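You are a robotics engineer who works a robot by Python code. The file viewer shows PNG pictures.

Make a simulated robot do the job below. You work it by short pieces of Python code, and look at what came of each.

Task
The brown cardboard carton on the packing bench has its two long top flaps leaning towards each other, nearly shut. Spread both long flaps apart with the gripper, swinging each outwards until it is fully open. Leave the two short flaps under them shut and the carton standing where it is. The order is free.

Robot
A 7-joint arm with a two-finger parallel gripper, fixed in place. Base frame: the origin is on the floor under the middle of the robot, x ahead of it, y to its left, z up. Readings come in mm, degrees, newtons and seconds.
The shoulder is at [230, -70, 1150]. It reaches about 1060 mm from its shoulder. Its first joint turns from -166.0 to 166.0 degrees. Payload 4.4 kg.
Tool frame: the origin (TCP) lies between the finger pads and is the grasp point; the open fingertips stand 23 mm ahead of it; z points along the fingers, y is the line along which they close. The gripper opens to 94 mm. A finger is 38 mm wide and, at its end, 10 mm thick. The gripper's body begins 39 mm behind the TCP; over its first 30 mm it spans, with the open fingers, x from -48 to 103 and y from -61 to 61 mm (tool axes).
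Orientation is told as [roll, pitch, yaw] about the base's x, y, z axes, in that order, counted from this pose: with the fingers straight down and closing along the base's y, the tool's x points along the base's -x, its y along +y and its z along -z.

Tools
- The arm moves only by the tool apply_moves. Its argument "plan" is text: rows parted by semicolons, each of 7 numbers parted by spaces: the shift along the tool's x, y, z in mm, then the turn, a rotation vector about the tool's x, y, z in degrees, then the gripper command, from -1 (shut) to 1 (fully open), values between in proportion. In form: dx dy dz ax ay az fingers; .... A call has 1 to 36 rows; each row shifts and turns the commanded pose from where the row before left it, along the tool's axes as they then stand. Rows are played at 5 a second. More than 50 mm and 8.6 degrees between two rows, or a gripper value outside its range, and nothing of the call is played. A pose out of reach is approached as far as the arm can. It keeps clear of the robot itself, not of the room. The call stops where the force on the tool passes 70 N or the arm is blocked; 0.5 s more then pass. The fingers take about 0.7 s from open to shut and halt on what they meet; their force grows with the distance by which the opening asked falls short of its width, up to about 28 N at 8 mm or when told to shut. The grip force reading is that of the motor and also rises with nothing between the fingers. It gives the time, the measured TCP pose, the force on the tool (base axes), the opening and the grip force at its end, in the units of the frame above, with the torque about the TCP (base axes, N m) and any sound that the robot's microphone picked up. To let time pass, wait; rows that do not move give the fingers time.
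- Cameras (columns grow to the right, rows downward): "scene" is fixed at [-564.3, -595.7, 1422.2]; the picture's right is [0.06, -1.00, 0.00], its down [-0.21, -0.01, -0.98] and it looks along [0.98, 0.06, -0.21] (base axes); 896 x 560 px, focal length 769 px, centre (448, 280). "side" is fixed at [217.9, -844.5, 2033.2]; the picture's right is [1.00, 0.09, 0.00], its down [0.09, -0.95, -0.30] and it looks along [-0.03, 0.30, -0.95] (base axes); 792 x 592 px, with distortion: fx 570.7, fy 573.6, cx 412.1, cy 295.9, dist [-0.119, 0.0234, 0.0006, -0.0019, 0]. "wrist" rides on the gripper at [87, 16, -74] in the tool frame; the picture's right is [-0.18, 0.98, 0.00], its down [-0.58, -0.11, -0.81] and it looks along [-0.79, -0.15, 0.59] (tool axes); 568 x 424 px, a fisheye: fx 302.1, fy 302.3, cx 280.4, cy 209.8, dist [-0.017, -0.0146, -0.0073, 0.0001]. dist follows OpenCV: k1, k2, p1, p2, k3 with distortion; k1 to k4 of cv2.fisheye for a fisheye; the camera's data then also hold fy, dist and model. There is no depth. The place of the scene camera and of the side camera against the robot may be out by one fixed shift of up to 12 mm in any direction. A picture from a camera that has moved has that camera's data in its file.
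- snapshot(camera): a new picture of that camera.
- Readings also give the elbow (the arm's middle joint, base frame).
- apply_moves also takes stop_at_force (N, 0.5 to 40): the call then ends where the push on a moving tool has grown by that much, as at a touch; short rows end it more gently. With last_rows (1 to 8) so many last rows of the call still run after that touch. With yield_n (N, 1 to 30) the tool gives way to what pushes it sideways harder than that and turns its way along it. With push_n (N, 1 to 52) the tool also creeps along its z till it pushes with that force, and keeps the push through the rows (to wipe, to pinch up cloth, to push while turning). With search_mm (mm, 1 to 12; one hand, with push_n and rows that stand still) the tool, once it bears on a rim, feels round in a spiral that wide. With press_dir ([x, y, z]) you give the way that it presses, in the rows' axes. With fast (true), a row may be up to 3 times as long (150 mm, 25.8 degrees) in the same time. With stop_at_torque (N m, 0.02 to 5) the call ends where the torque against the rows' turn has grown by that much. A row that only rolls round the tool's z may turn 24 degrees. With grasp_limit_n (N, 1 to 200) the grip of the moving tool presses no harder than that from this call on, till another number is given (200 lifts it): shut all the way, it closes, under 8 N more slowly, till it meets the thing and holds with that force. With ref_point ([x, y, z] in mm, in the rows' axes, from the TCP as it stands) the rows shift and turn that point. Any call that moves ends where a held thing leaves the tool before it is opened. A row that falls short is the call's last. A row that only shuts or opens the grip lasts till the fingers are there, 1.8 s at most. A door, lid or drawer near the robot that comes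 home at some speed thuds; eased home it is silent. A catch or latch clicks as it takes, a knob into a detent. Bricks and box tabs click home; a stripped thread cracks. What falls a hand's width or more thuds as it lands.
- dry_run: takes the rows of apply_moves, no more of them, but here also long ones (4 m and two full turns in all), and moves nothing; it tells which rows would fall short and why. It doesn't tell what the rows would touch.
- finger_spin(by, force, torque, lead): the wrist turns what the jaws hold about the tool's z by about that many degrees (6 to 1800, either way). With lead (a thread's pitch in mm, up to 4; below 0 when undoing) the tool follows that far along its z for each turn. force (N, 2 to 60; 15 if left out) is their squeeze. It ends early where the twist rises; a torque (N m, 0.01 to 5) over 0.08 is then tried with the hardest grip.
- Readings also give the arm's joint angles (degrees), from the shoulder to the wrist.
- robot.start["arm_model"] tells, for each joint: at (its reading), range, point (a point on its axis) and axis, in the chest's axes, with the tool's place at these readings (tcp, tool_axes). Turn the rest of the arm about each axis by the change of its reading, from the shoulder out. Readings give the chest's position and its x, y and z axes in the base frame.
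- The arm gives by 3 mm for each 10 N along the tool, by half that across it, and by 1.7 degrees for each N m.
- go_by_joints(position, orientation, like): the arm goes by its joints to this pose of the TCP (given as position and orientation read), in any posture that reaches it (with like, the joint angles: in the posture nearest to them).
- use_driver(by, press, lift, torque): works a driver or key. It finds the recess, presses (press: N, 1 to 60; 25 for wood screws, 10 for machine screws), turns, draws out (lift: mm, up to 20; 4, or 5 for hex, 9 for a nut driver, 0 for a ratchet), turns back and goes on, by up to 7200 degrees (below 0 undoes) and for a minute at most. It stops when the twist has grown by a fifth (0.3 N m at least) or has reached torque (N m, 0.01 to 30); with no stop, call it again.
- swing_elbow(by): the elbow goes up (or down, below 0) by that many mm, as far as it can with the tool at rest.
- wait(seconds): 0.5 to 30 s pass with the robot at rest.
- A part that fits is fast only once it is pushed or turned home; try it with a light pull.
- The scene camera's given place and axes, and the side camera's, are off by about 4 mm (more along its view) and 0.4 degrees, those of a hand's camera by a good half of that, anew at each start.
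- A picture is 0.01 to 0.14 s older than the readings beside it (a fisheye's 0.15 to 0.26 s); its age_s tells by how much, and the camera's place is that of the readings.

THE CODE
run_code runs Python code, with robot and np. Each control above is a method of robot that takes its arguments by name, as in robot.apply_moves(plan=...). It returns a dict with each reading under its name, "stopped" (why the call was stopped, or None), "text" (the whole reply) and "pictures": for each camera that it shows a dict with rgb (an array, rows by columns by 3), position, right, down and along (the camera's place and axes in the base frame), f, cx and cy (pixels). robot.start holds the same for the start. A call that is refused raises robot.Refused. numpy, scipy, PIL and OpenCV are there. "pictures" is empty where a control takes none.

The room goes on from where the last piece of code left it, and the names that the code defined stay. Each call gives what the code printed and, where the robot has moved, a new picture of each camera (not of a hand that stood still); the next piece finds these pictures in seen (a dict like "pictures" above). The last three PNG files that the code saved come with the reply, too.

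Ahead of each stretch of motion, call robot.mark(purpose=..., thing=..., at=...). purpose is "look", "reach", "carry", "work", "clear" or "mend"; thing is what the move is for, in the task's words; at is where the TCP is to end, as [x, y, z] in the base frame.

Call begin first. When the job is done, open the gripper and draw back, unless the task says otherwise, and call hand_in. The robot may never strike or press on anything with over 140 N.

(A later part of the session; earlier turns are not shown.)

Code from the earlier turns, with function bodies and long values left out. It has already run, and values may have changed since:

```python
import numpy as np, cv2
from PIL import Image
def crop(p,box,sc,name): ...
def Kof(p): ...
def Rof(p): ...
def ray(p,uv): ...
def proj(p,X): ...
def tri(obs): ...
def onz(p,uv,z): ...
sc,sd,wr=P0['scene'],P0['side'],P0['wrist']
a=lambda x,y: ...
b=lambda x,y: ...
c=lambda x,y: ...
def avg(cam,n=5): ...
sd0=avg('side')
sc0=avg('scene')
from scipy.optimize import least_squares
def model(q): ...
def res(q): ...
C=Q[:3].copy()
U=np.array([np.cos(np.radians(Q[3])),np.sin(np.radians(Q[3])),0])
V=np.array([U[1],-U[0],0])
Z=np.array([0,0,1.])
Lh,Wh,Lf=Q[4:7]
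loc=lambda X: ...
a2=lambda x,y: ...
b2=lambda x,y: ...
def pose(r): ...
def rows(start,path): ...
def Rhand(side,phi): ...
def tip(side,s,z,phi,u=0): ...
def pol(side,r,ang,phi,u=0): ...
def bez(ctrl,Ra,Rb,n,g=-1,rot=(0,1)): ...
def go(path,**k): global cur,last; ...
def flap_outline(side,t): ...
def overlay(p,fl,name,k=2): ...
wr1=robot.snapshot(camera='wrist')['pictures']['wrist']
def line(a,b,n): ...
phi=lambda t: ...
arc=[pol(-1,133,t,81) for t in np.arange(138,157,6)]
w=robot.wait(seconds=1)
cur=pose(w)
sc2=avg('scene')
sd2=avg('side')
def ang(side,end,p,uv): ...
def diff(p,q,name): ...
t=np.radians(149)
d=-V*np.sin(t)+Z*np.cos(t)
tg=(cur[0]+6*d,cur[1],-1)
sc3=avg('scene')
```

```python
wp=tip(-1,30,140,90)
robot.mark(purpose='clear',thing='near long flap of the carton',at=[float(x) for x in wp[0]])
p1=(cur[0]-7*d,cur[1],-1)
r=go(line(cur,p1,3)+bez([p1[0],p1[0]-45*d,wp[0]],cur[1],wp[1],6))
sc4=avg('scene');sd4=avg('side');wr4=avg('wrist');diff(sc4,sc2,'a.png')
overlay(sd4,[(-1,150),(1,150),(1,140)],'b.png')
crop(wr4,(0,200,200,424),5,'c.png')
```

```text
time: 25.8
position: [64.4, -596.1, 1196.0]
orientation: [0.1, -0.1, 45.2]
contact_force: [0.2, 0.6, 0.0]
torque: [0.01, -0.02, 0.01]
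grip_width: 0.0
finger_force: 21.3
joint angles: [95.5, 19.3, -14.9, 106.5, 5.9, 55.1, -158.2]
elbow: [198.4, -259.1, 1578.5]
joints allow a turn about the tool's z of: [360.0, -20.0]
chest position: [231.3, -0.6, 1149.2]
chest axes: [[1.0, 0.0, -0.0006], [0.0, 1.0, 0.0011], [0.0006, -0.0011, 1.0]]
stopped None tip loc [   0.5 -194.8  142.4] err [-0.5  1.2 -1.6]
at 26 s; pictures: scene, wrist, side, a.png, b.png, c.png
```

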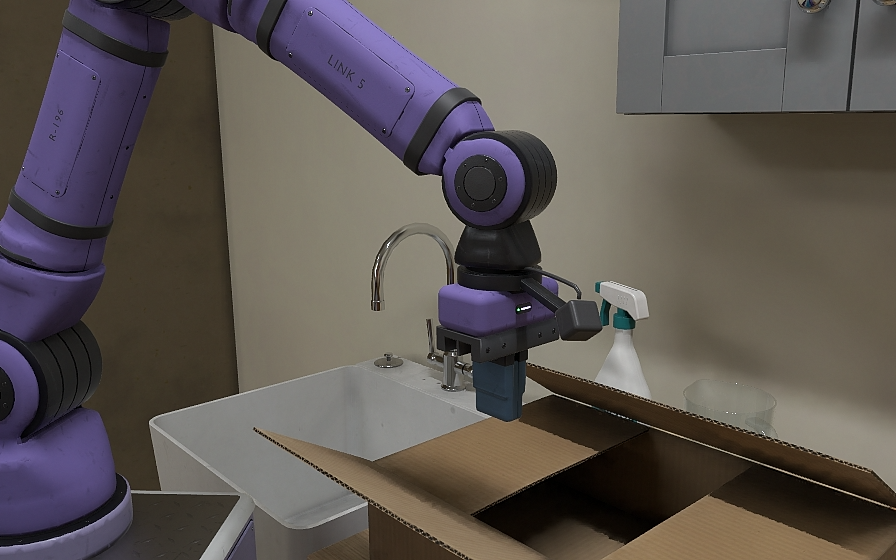

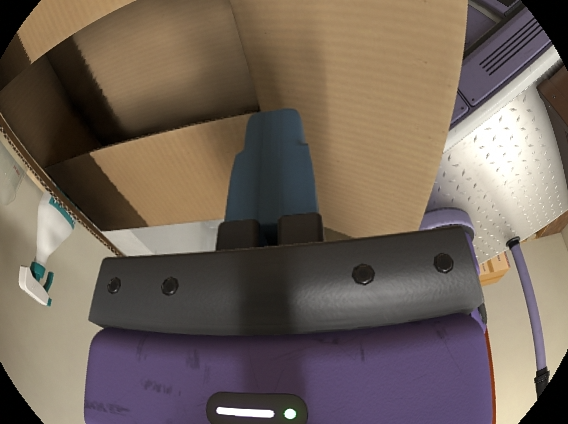

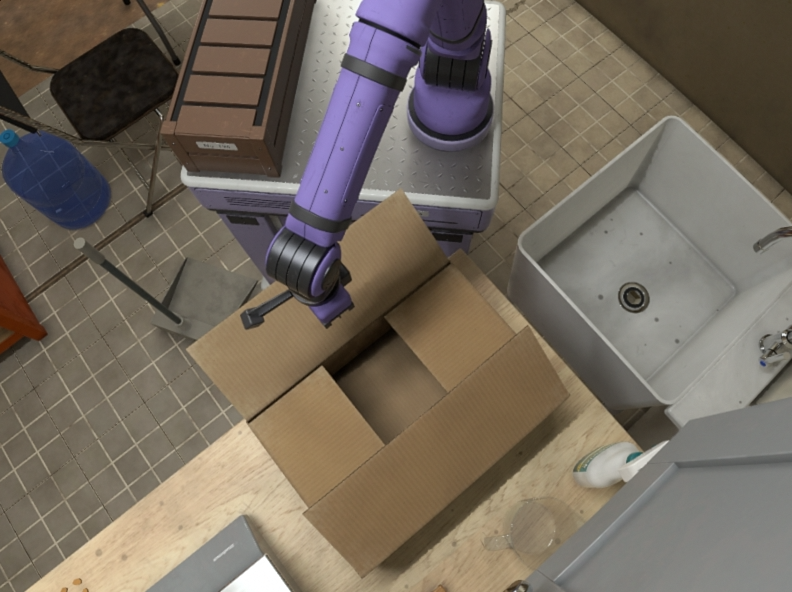

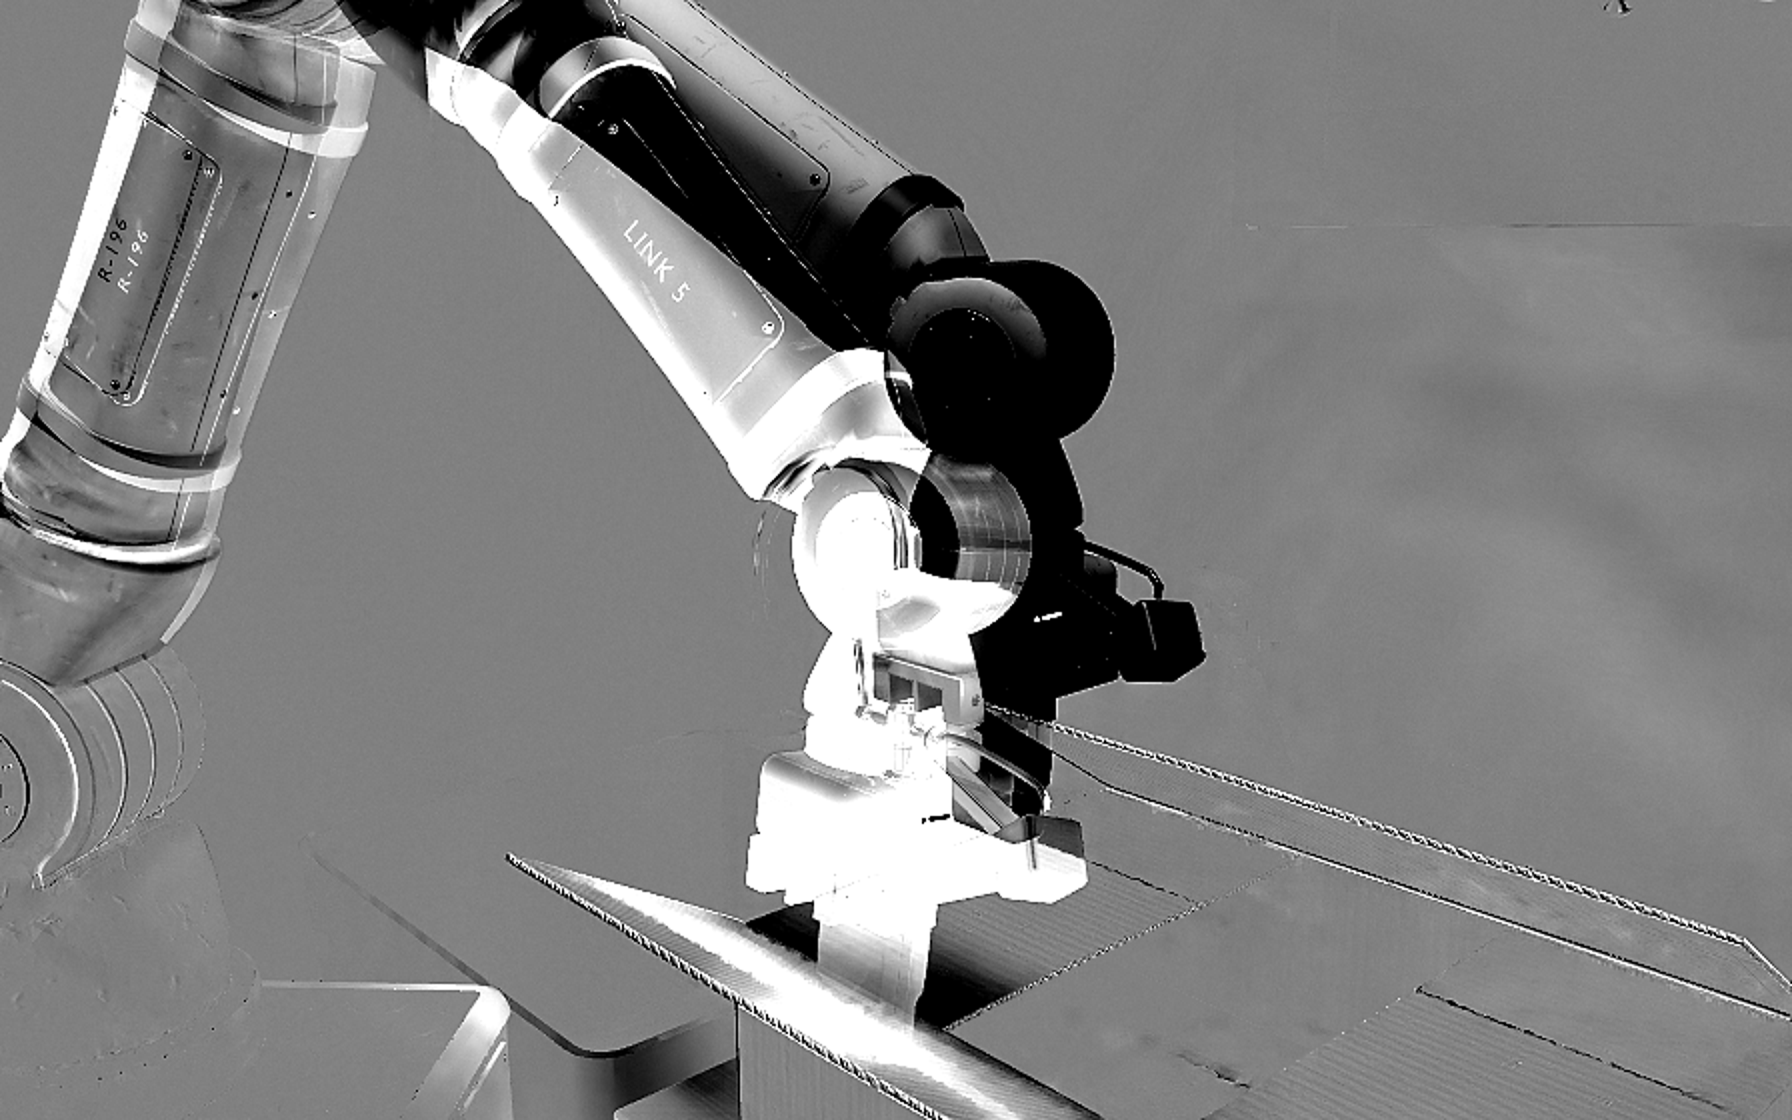

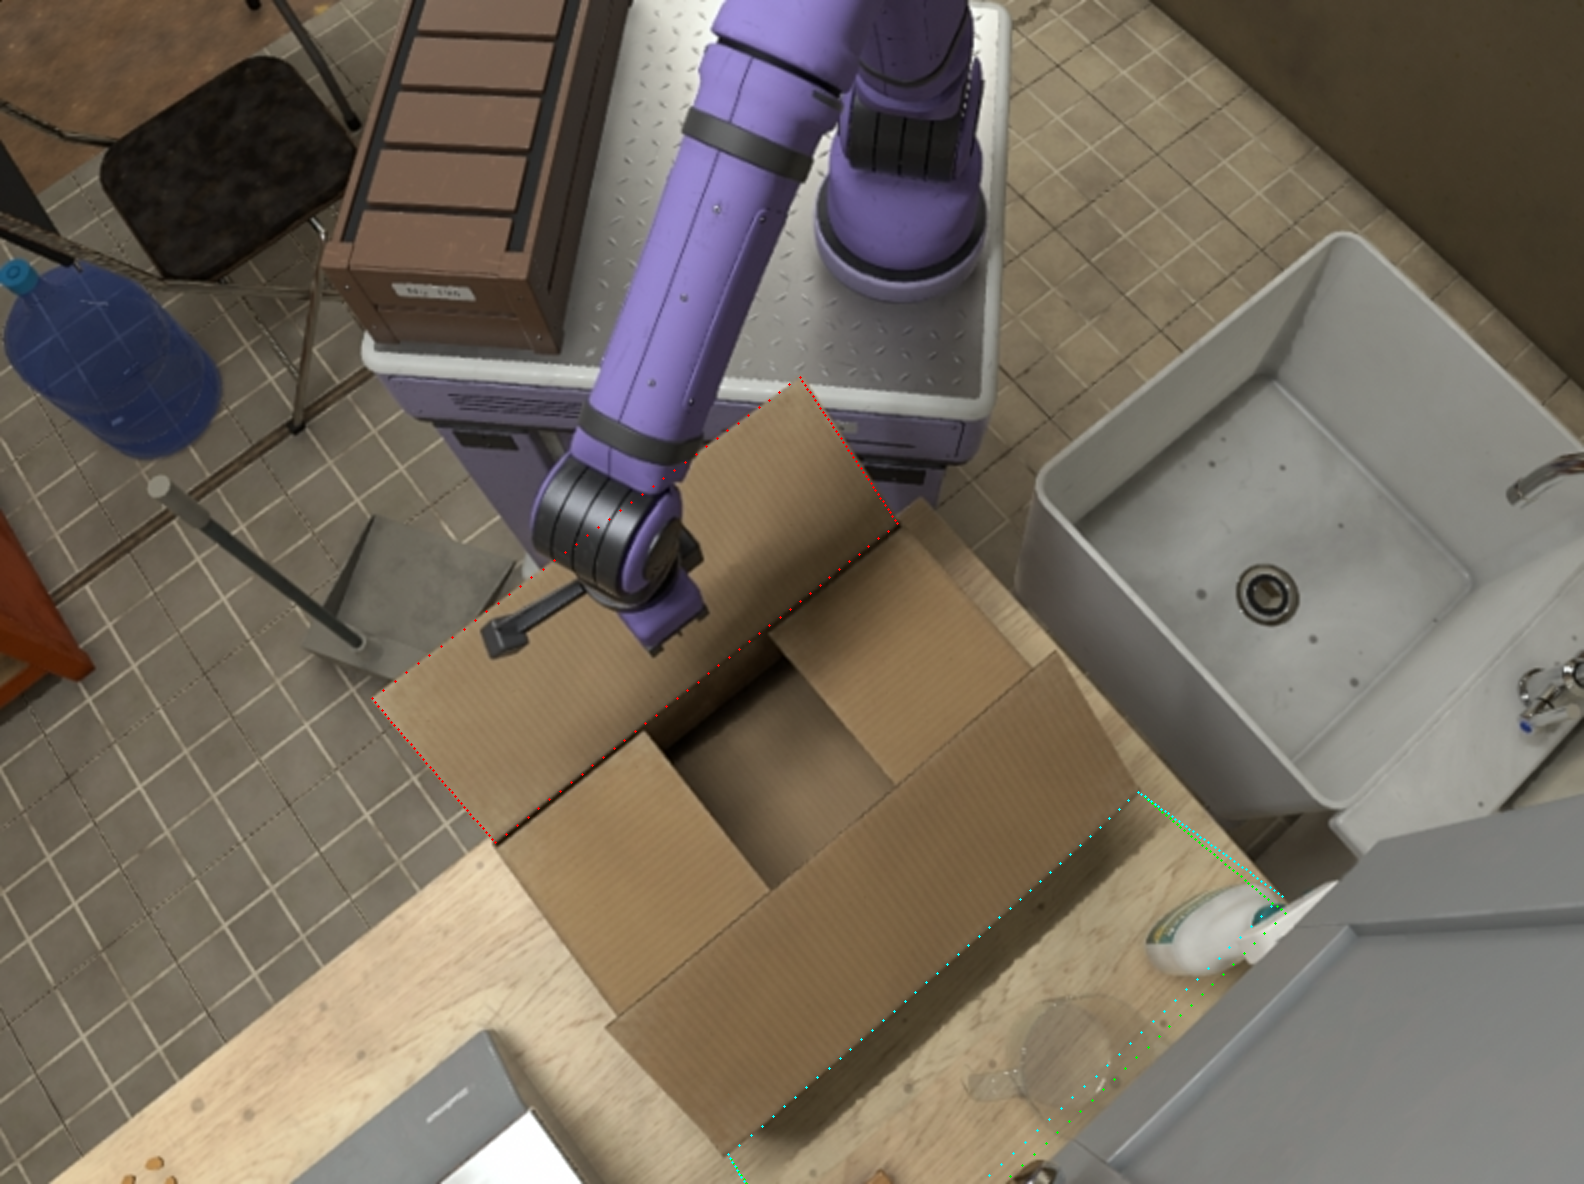

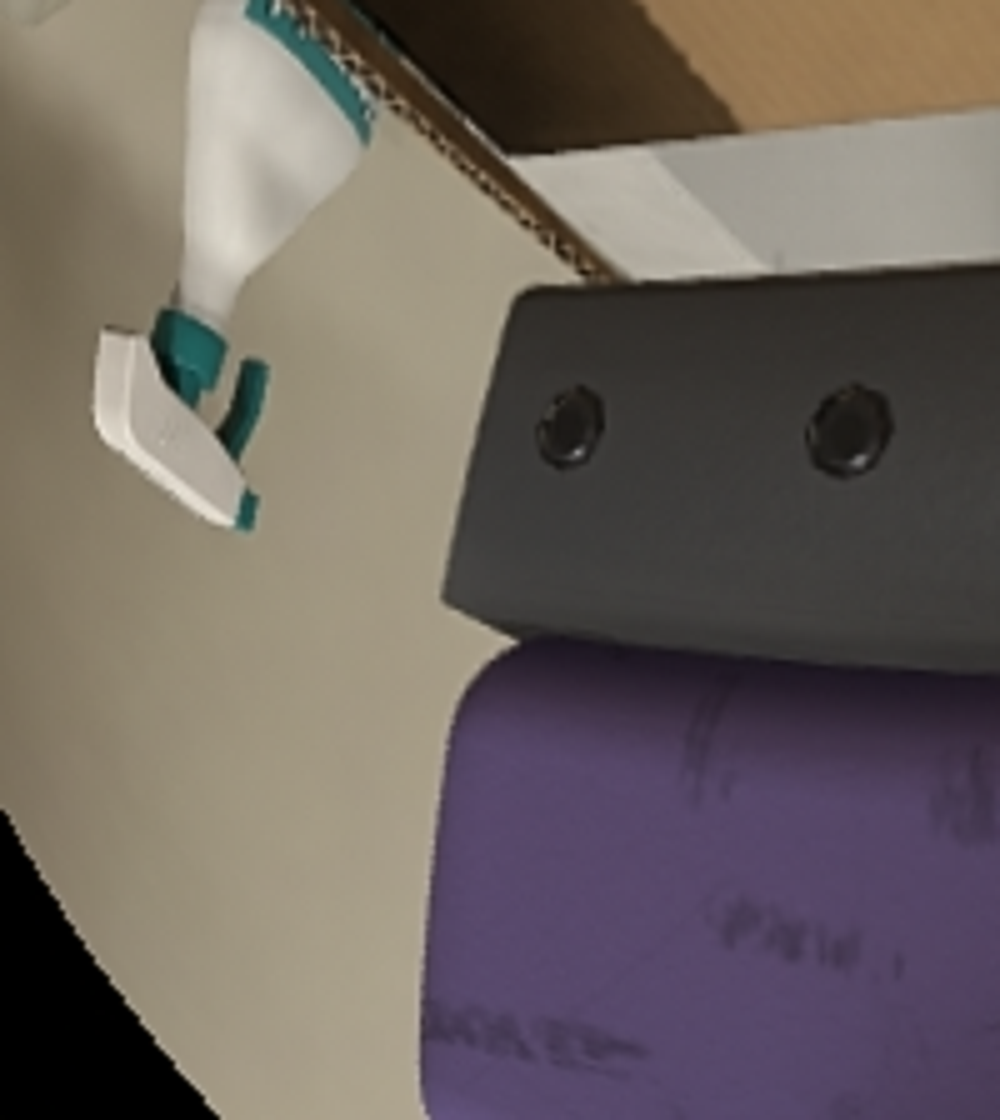

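```python
c4=lambda x,y:(wr4,(x/5-.4,200+y/5-.4))
for k,o in {'head back low near':[a2(383,302),b2(893,362),c4(140,337)],'head back low far':[a2(445,283),b2(935,432),c4(103,330)],'collar':[a2(320,310),c(340,842),c4(189,347)],'collar+side':[a2(320,300),b2(1000,312),c(340,842),c4(189,347)],'collar wrist':[c(340,842),c4(189,347)],'front top':[a2(203,115),b2(1170,187),c4(235,526)],'trigger end':[a2(224,326),c4(257,364)]}.items():
    Xk,e=tri(o);l=loc(Xk);print(k,Xk,e,'loc',l)
zb=888.5
for k,o in {'wall1':c(5,502),'wall2':c(325,637),'wall3':c(250,607),'bench end':c(655,510),'bench end2':b2(1030,240),'base near':c(510,545),'base l':b2(620,390)}.items(): print(k,loc(onz(*o,zb)))
print('wall wr1',loc(onz(wr1,(5/2,432/2),zb)),loc(onz(wr1,(130/2,535/2),zb)))
print('tap',loc(tri([(sc,(377,310)),(sd,(757,247))])[0]))
crop(wr1,(0,90,170,400),4,'a.png')
```

```text
head back low near [ 539.2 -807.4 1126.2] [2.6, 2.7, 2.2] loc [185.5 290.8  95.6]
head back low far [ 549.2 -826.  1128.6] [1.2, 0.9, 0.9] loc [179.4 311.1  98.1]
collar [ 570.7 -793.1 1114.3] [1.1, 0.5, 1.6] loc [217.9 303.1  83.7]
collar+side [ 571.4 -793.6 1115.1] [1.3, 1.1, 1.6, 0.5] loc [218.1 304.   84.5]
collar wrist [ 570.7 -793.2 1114.9] [1.0, 1.0] loc [217.9 303.1  84.3]
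front top [ 596.2 -760.9 1168.6] [2.3, 2.9, 1.9] loc [258.7 298.4 138. ]
trigger end [ 579.3 -765.4 1107.1] [1.7, 1.7] loc [243.6 289.7  76.5]
wall1 [-212.1  447.5 -142.1]
wall2 [ 118.4  447.1 -142.1]
wall3 [  51.5  447.8 -142.1]
bench end [ 315.6  218.3 -142.1]
bench end2 [ 311.9  348.3 -142.1]
base near [ 238.1  290.6 -142.1]
base l [ 173.6  291.5 -142.1]
wall wr1 [ 104.5  460.2 -142.1] [ 296.   456.3 -142.1]
tap [710.8 203.9  22.7]
at 26 s; pictures: a.png
```

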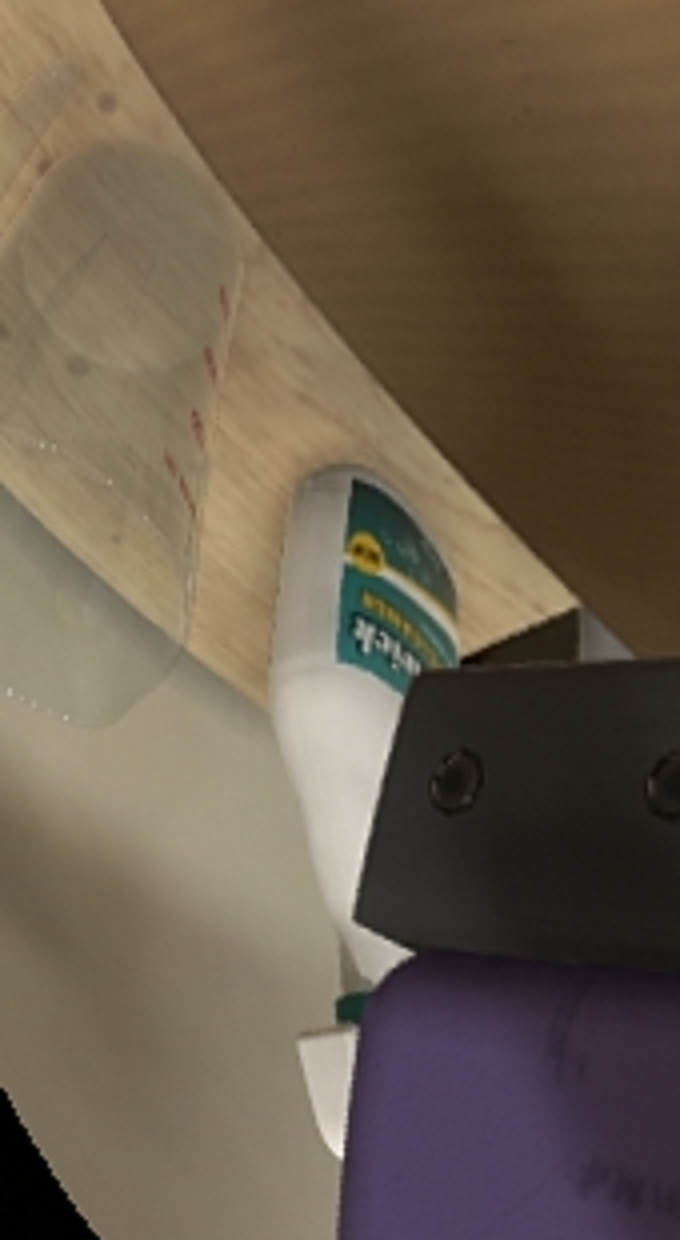

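```python
L=lambda u,v,z:C+u*U+v*V+z*Z
def Rbot(tilt,yaw):
    u=np.cos(np.radians(yaw))*U+np.sin(np.radians(yaw))*V
    z=-(np.sin(np.radians(tilt))*u+np.cos(np.radians(tilt))*Z);y=np.cross(Z,u);return np.column_stack([np.cross(y,z),y,z])
Rb=Rbot(18,4);gB=L(217,303.5,127);preB=gB-62*Rb[:,2]
print(Rb.round(2),cur[1].round(2))
pathb=bez([cur[0],L(215,60,215),preB],cur[1],Rb,18,g=0.25,rot=(0,.8))
def cabd(X):
    l=loc(X);return np.linalg.norm([max(l[0]-202,0),max(241-l[1],0),max(390-l[2],0)])
for p,R,g in pathb: print(loc(p+23*R[:,2]),round(cabd(p-177*R[:,2])))
print(max(np.linalg.norm(pathb[i+1][0]-pathb[i][0]) for i in range(len(pathb)-1)))
print(robot.dry_run(plan=rows(cur,pathb+[(gB,Rb,.25),(gB+30*V,Rb,.25)]))['text'])
```

```text
[[-0.7 -0.7 -0.2]
 [-0.6  0.8 -0.2]
 [ 0.3  0.  -0.9]] [[-0.7 -0.7 -0. ]
 [-0.7  0.7  0. ]
 [-0.   0.  -1. ]]
[  11.  -182.   144.9] 425
[  25.5 -163.7  148.2] 406
[  43.1 -140.7  152.1] 383
[  62.7 -113.7  156.3] 356
[ 83.5 -83.4 160.5] 325
[104.6 -50.4 164.4] 291
[125.1 -15.5 167.9] 256
[144.5  20.6 170.7] 220
[162.2  57.2 172.8] 183
[177.8  93.8 174. ] 147
[191.1 129.6 174.4] 117
[202. 164. 174.] 95
[210.6 196.2 173. ] 84
[217.3 225.8 171.4] 83
[222.3 252.1 169.4] 87
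[225.7 274.3 167.3] 91
[227.8 292.  165.5] 94
[229.  304.3 164.1] 96
41.42015102678809
every row is in reach
at 26 s; pictures: scene, wrist, side
```

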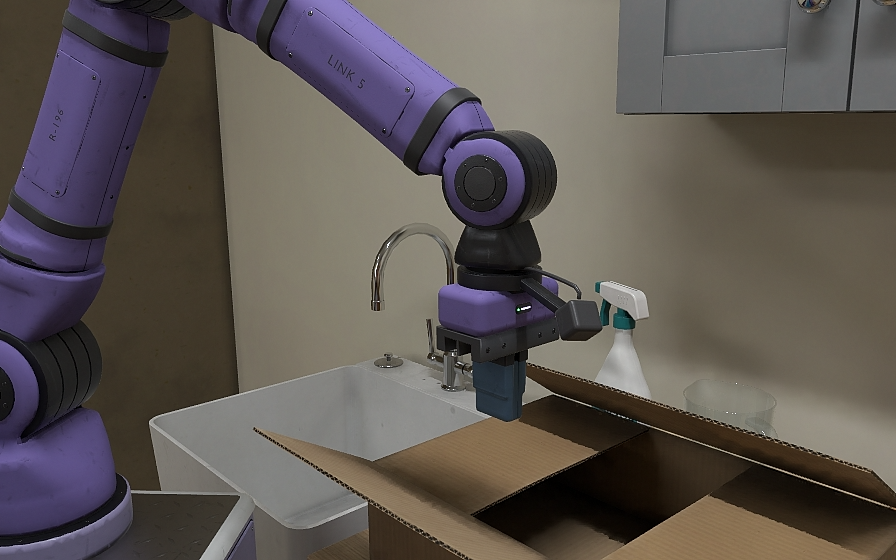

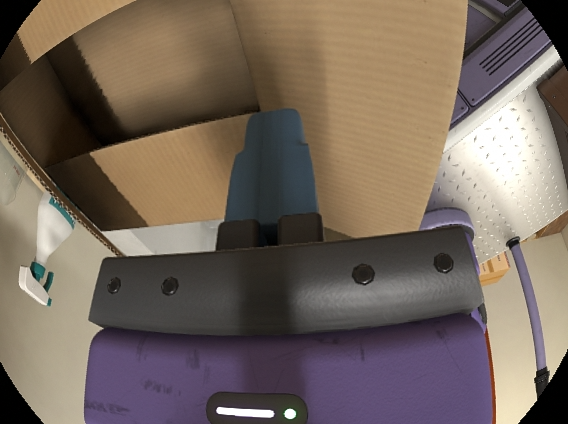

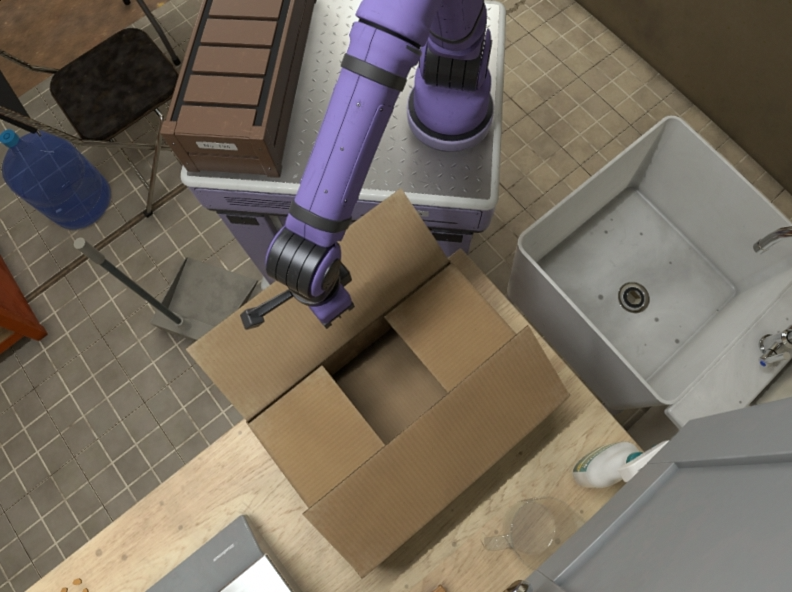

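```python
Rb=Rbot(20,4);preB=gB-62*Rb[:,2]
pathb=bez([cur[0],L(240,60,200),preB],cur[1],Rb,18,g=0.25,rot=(0,.8))
print(min(cabd(p-177*R[:,2]) for p,R,g in pathb))
robot.mark(purpose='reach',thing='spray bottle in the way of the far long flap',at=[float(x) for x in gB])
r=go(pathb)
wr5=avg('wrist');crop(wr5,(100,0,460,280),4,'a.png')
for q in([185.5,290.8,95.6],[179.4,311.1,98.1],[258.7,298.4,138],[218,303.5,138]): print(q,(proj(wr5,L(*q))[0]-[100,0]+.37)*4)
```

```text
98.00523870259443
time: 30.5
position: [585.3, -780.9, 1218.3]
orientation: [-0.2, 20.0, 40.9]
contact_force: [0.7, 0.2, 0.4]
torque: [-0.02, 0.0, 0.01]
grip_width: 59.4
finger_force: 0.0
joint angles: [54.3, 47.0, -10.5, 56.6, -12.3, 72.8, -98.9]
elbow: [438.5, -374.2, 1439.1]
joints allow a turn about the tool's z of: [300.0, -80.0]
chest position: [231.5, -1.1, 1148.7]
chest axes: [[1.0, 0.0, -0.0012], [0.0, 1.0, 0.0014], [0.0012, -0.0014, 1.0]]
stopped None tip loc [229.  304.3 166.1] err [-1.  -0.8  2.4]
[185.5, 290.8, 95.6] [775.9 159.3]
[179.4, 311.1, 98.1] [633.7 154.4]
[258.7, 298.4, 138] [836.7 710.8]
[218, 303.5, 138] [729.8 439.1]
at 31 s; pictures: scene, wrist, side, a.png
```

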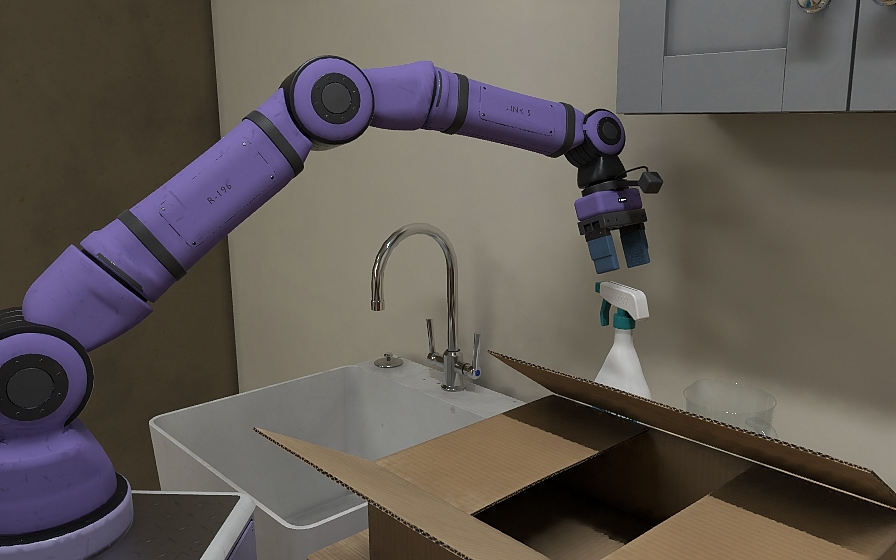

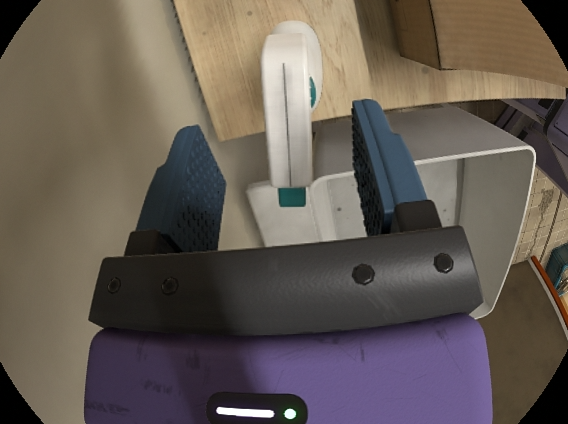

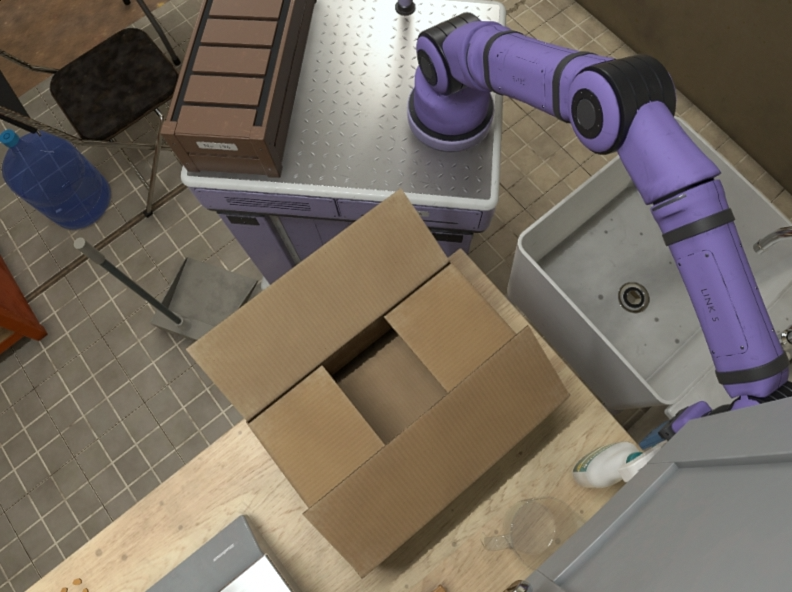

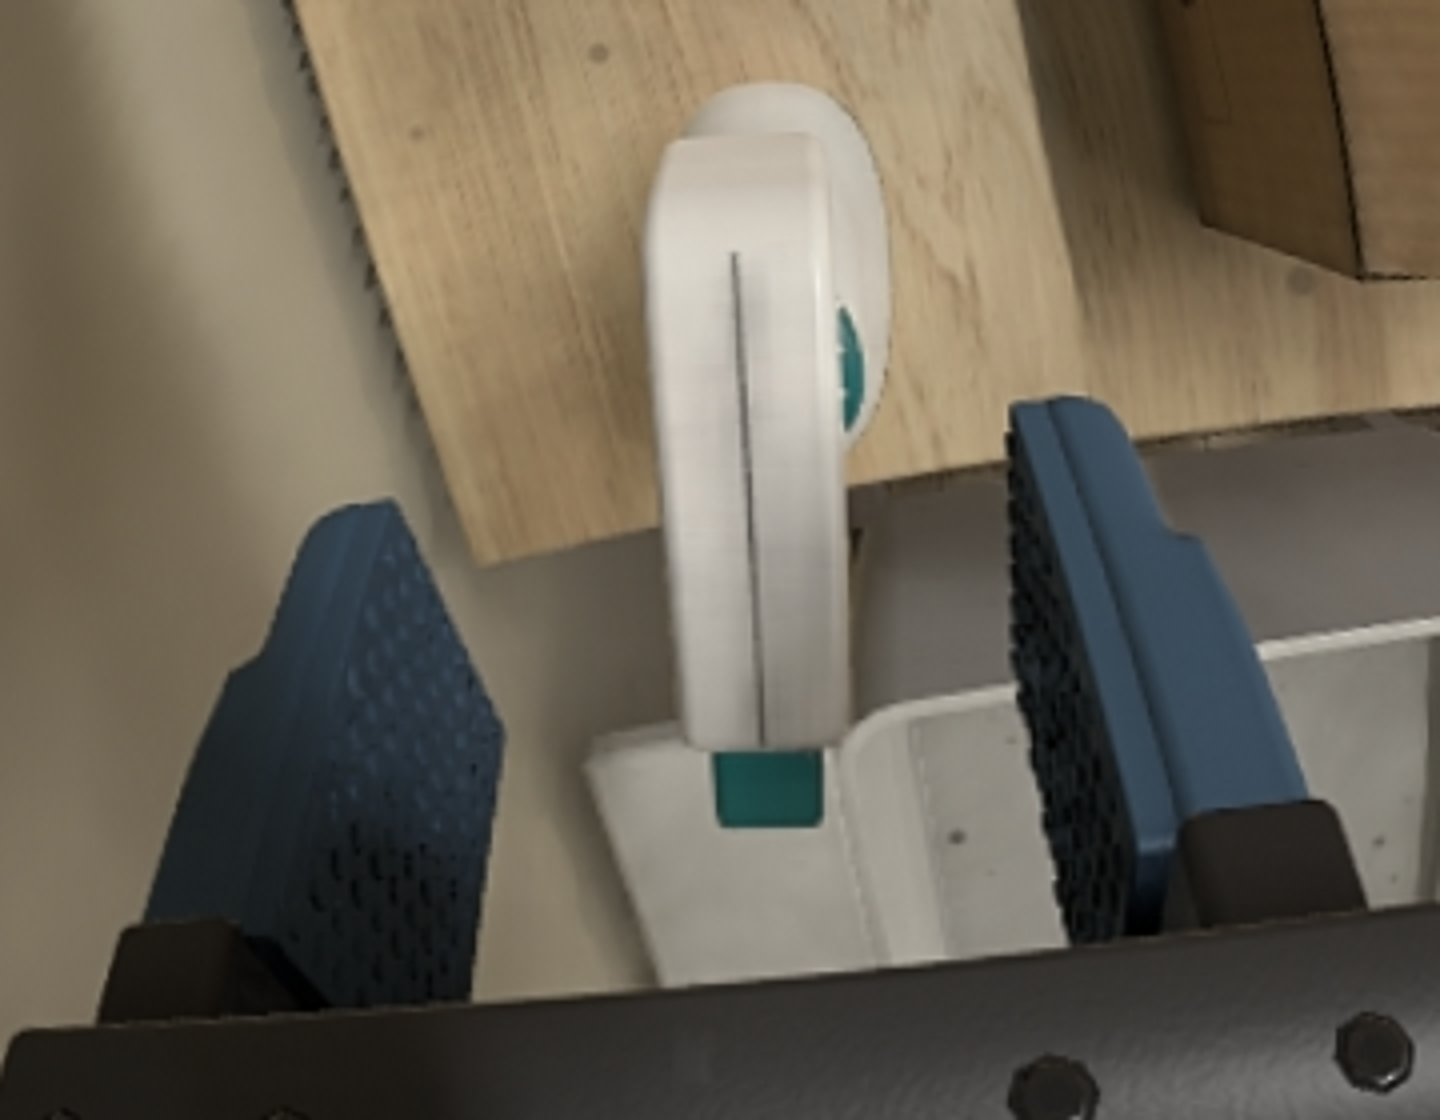

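```python
c5=lambda x,y:(wr5,(100+x/4-.37,y/4-.37))
for zt in(136,140,143):
    q1=loc(onz(*c5(734,254),C[2]+zt-1));q2=loc(onz(*c5(762,745),C[2]+zt));print(zt,q1,q2,np.degrees(np.arctan2(q2[1]-q1[1],q2[0]-q1[0])))
print(loc(tri([c5(734,254),a2(388,153)])[0]),loc(tri([c5(762,745),a2(250,107)])[0]))
print('width',loc(onz(*c5(655,430),C[2]+135)),loc(onz(*c5(840,415),C[2]+135)))
for y in(-29.7,29.7): print((proj(wr5,cur[0]+cur[1]@[19,y,23])[0]-[100,0]+.37)*4)
print('hinge corner',loc(onz(*c5(1362,277),C[2])),'tcp',loc(cur[0]))
```

```text
136 [195.3 297.5 135. ] [263.  310.1 136. ] 10.546843134146537
140 [194.9 297.2 139. ] [260.8 309.4 140. ] 10.545423891945013
143 [194.7 296.9 142. ] [259.2 308.9 143. ] 10.544307238337115
[194.6 297.8 136.2] [257.5 311.2 139.2]
width [215.3 312.9 135. ] [218.6 289.5 135. ]
[411.5 515.5]
[1002.   425.7]
hinge corner [235.2 156.2   0. ] tcp [236.9 304.8 187.7]
at 31 s; pictures: none, as the robot has not moved
```

```python
Rb=Rbot(20,10.5);gB=L(217.5,301,127)
robot.mark(purpose='reach',thing='spray bottle in the way of the far long flap',at=[float(x) for x in gB])
pp=bez([cur[0],gB-30*Rb[:,2],gB],cur[1],Rb,7,g=0.25,rot=(0,.6))
pp=[(p,R,0.25 if i<4 else -0.15) for i,(p,R,g) in enumerate(pp)]
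r=go(pp)
if np.linalg.norm(cur[0]-gB)<4 and np.linalg.norm(r['contact_force'])<3:
    r=go([(gB,Rb,g) for g in(-0.3,-0.42,-0.55,-1,-1)])
```

```text
time: 32.2
position: [568.8, -793.9, 1156.4]
orientation: [0.3, 19.9, 34.5]
contact_force: [-0.5, 0.2, 0.6]
torque: [-0.01, -0.03, -0.01]
grip_width: 40.2
finger_force: 0.0
joint angles: [55.1, 50.4, -11.8, 58.7, -11.5, 69.5, -93.1]
elbow: [445.2, -392.7, 1417.0]
joints allow a turn about the tool's z of: [300.0, -90.0]
chest position: [231.5, -1.1, 1148.7]
chest axes: [[1.0, 0.0, -0.0012], [0.0, 1.0, 0.0014], [0.0012, -0.0014, 1.0]]
stopped None tip loc [208.3 300.7 104.2] err [-0.1 -2.  -1.2]
time: 33.4
position: [568.7, -791.0, 1157.0]
orientation: [-0.2, 20.2, 34.9]
contact_force: [0.0, -1.0, 1.9]
mean force: [0.58, -0.14, 0.8]
torque: [-0.06, -0.03, -0.02]
grip_width: 23.9
finger_force: 28.3
joint angles: [54.8, 49.8, -11.8, 59.8, -11.8, 68.5, -93.1]
elbow: [444.0, -391.1, 1422.9]
joints allow a turn about the tool's z of: [300.0, -90.0]
chest position: [231.5, -1.1, 1148.7]
chest axes: [[1.0, 0.0, -0.0012], [0.0, 1.0, 0.0014], [0.0012, -0.0014, 1.0]]
stopped None tip loc [210.2 298.9 104.8] err [-0.2  0.9 -0.6]
at 33 s; pictures: scene, wrist, side
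```

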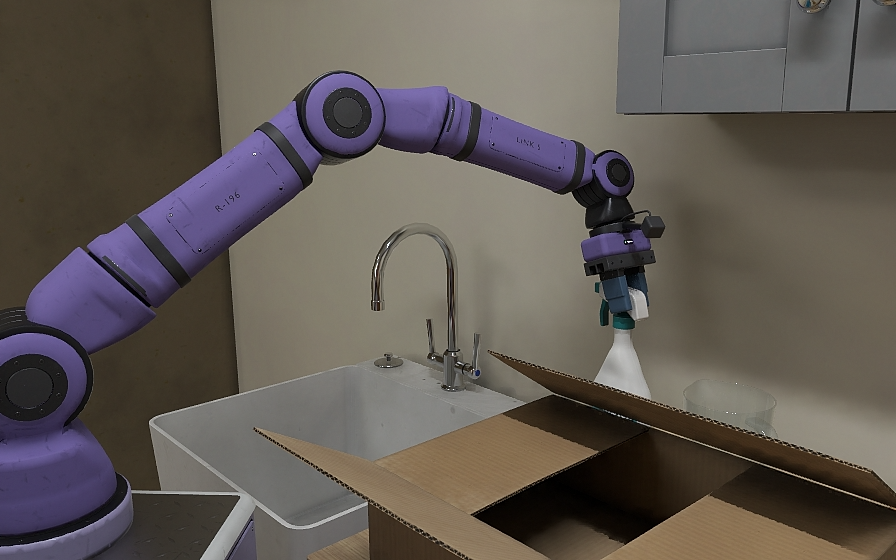

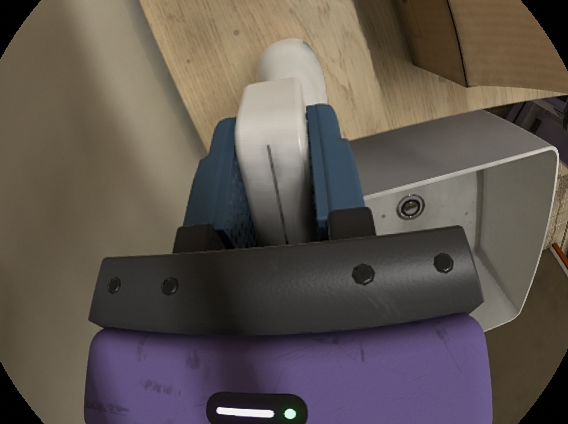

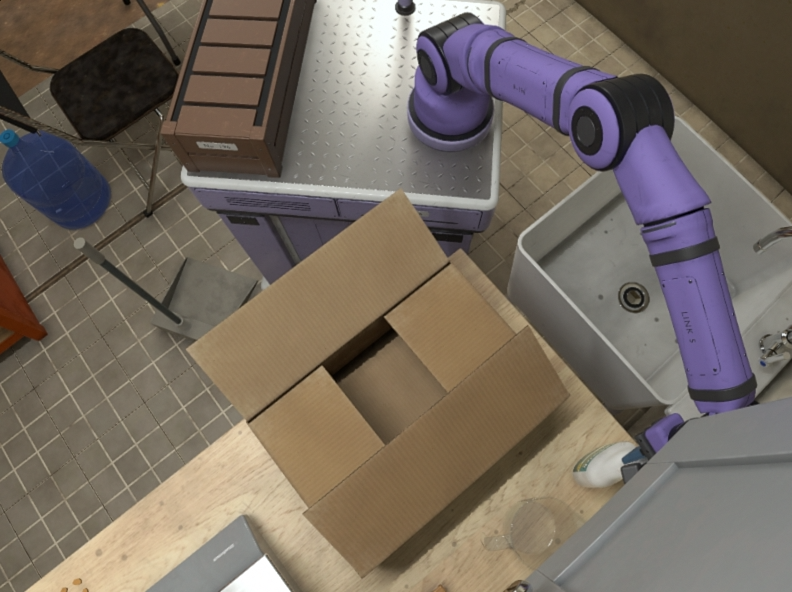

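```python
g0,Rg=cur;dest=g0+31*V
robot.mark(purpose='carry',thing='spray bottle in the way of the far long flap',at=[float(x) for x in dest])
r=go([(g0+Z*h,Rg,-1) for h in(3,6,9)],stop_at_force=16)
if r['stopped'] is None and cur[0][2]-g0[2]>4 and np.linalg.norm(r['contact_force'])<12:
    r=go([(g0+V*s+Z*h,Rg,-1) for s,h in((4,10),(11,10),(20,10),(27,9),(31,7),(31,4),(31,2),(31,1),(31,1),(31,1))])
```

```text
time: 34.7
position: [569.4, -791.3, 1166.1]
orientation: [-0.4, 20.1, 34.9]
contact_force: [-0.9, 0.1, -8.1]
torque: [-0.03, 0.03, 0.02]
grip_width: 23.9
finger_force: 28.2
joint angles: [54.9, 49.4, -11.8, 59.4, -11.7, 69.1, -93.4]
elbow: [443.8, -389.0, 1424.5]
joints allow a turn about the tool's z of: [300.0, -90.0]
chest position: [231.7, -1.3, 1148.7]
chest axes: [[1.0, 0.0, -0.0014], [0.0, 1.0, 0.0016], [0.0014, -0.0016, 1.0]]
stopped None tip loc [210.5 299.6 113.9] err [ 0.7 -0.3  0.1]
time: 36.9
position: [591.3, -814.0, 1159.3]
orientation: [-0.2, 20.2, 34.9]
contact_force: [-0.1, -0.1, -8.2]
mean force: [-0.37, -0.21, -7.71]
torque: [0.0, 0.04, -0.01]
grip_width: 23.9
finger_force: 28.0
joint angles: [55.4, 54.9, -11.3, 49.4, -11.2, 73.8, -93.7]
elbow: [453.5, -407.6, 1384.0]
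joints allow a turn about the tool's z of: [290.0, -90.0]
chest position: [231.7, -1.4, 1148.7]
chest axes: [[1.0, 0.0, -0.0014], [0.0, 1.0, 0.0017], [0.0014, -0.0017, 1.0]]
stopped None tip loc [209.8 331.1 107.1] err [ 0.6 -1.1  1.3]
at 37 s; pictures: scene, wrist, side
```

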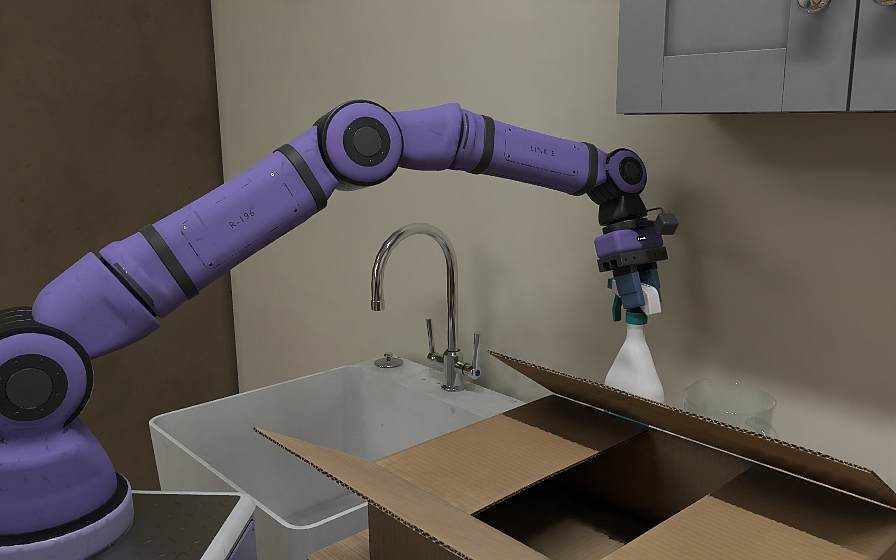

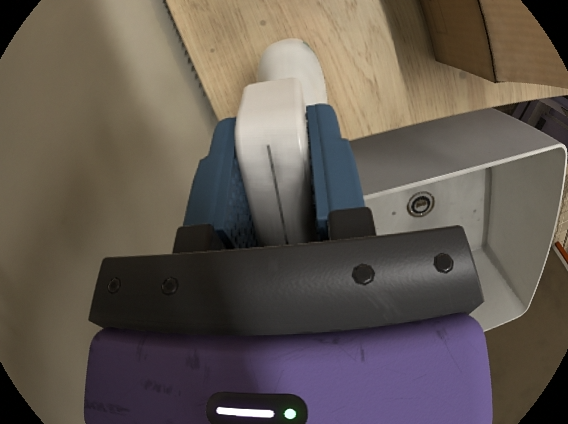

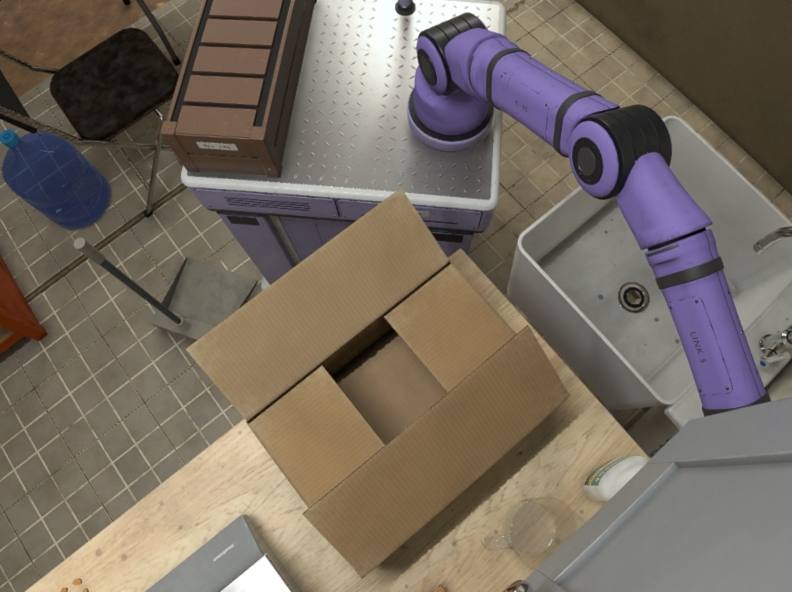

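```python
p0,Rg=cur
r=go([(p0-Z*h,Rg,-1) for h in(1,2,3,4,5,6)],stop_at_force=6)
w=robot.wait(seconds=.5);print(w['contact_force'],w['torque'],w['position']);cur=pose(w)
```

```text
time: 38.6
position: [590.6, -813.4, 1158.0]
orientation: [-0.4, 20.2, 34.8]
contact_force: [0.2, 0.1, -6.6]
torque: [-0.08, 0.02, 0.01]
grip_width: 23.9
finger_force: 27.6
joint angles: [55.3, 54.7, -11.3, 50.0, -11.3, 73.3, -93.6]
elbow: [454.4, -407.5, 1385.3]
joints allow a turn about the tool's z of: [290.0, -90.0]
chest position: [231.7, -1.3, 1148.7]
chest axes: [[1.0, 0.0, -0.0014], [0.0, 1.0, 0.0016], [0.0014, -0.0016, 1.0]]
stopped in row 6: the force on the tool changed by as much as was asked; the commanded pose now lies on the row's line, as far along as the tool got
stopped stopped in row 6: the force on the tool changed by as much as was asked; the commanded pose now lies on the row's line, as far along as the tool got tip loc [209.7 330.2 105.8] err [-0.7  0.6  4.7]
[0.6, -0.8, -8.7] [-0.02, -0.01, 0.0] [590.5, -813.5, 1157.9]
at 39 s; pictures: scene, wrist, side
```

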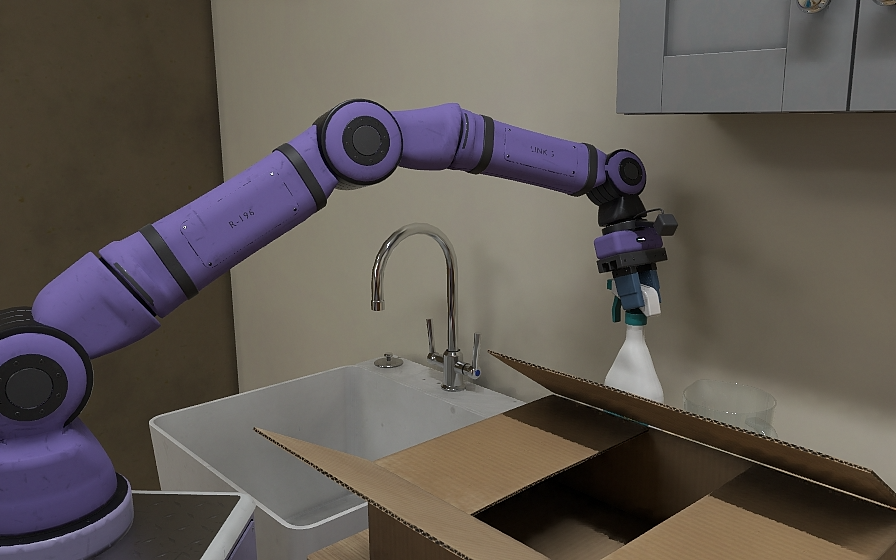

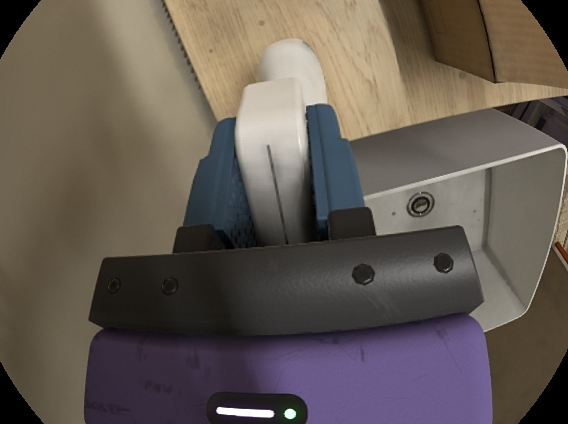

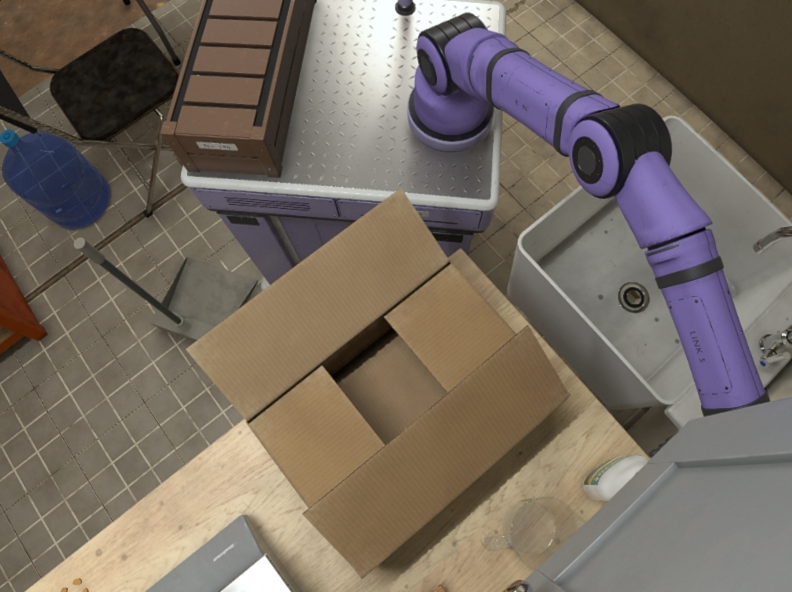

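```python
p0,Rg=cur;p1=p0-2.8*Z
r=go([(p0-1.5*Z,Rg,-1),(p1,Rg,-1),(p1,Rg,-1),(p1,Rg,-1)])
if r['contact_force'][2]>-5:
    p1=cur[0].copy();up=p1-62*Rg[:,2]
    robot.mark(purpose='clear',thing='spray bottle in the way of the far long flap',at=[float(x) for x in up])
    r=go([(p1,Rg,-0.35),(p1,Rg,0.0)]+bez([p1,up],Rg,Rg,5,g=0.25))
```

```text
time: 40.0
position: [590.5, -813.3, 1157.9]
orientation: [-0.3, 20.2, 34.8]
contact_force: [0.1, -0.2, 1.0]
mean force: [0.1, -0.45, 0.43]
torque: [-0.02, 0.04, -0.01]
grip_width: 23.9
finger_force: 28.1
joint angles: [55.3, 54.8, -11.3, 49.9, -11.3, 73.4, -93.6]
elbow: [452.8, -406.9, 1386.8]
joints allow a turn about the tool's z of: [290.0, -90.0]
chest position: [231.5, -1.2, 1148.7]
chest axes: [[1.0, 0.0, -0.0013], [0.0, 1.0, 0.0014], [0.0013, -0.0014, 1.0]]
stopped None tip loc [209.7 330.1 105.7] err [0.  0.2 2.8]
time: 43.1
position: [609.2, -800.1, 1214.5]
orientation: [0.0, 20.3, 34.9]
contact_force: [0.6, 1.1, -0.1]
torque: [0.02, 0.05, 0.0]
grip_width: 58.6
finger_force: 0.1
joint angles: [54.3, 53.5, -11.1, 44.5, -11.4, 80.4, -94.1]
elbow: [459.3, -401.4, 1393.7]
joints allow a turn about the tool's z of: [280.0, -80.0]
chest position: [231.6, -1.1, 1148.7]
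chest axes: [[1.0, 0.0, -0.0013], [0.0, 1.0, 0.0014], [0.0013, -0.0014, 1.0]]
stopped None tip loc [232.3 333.9 162.3] err [ 1.3  0.7 -1.6]
at 43 s; pictures: scene, wrist, side
```

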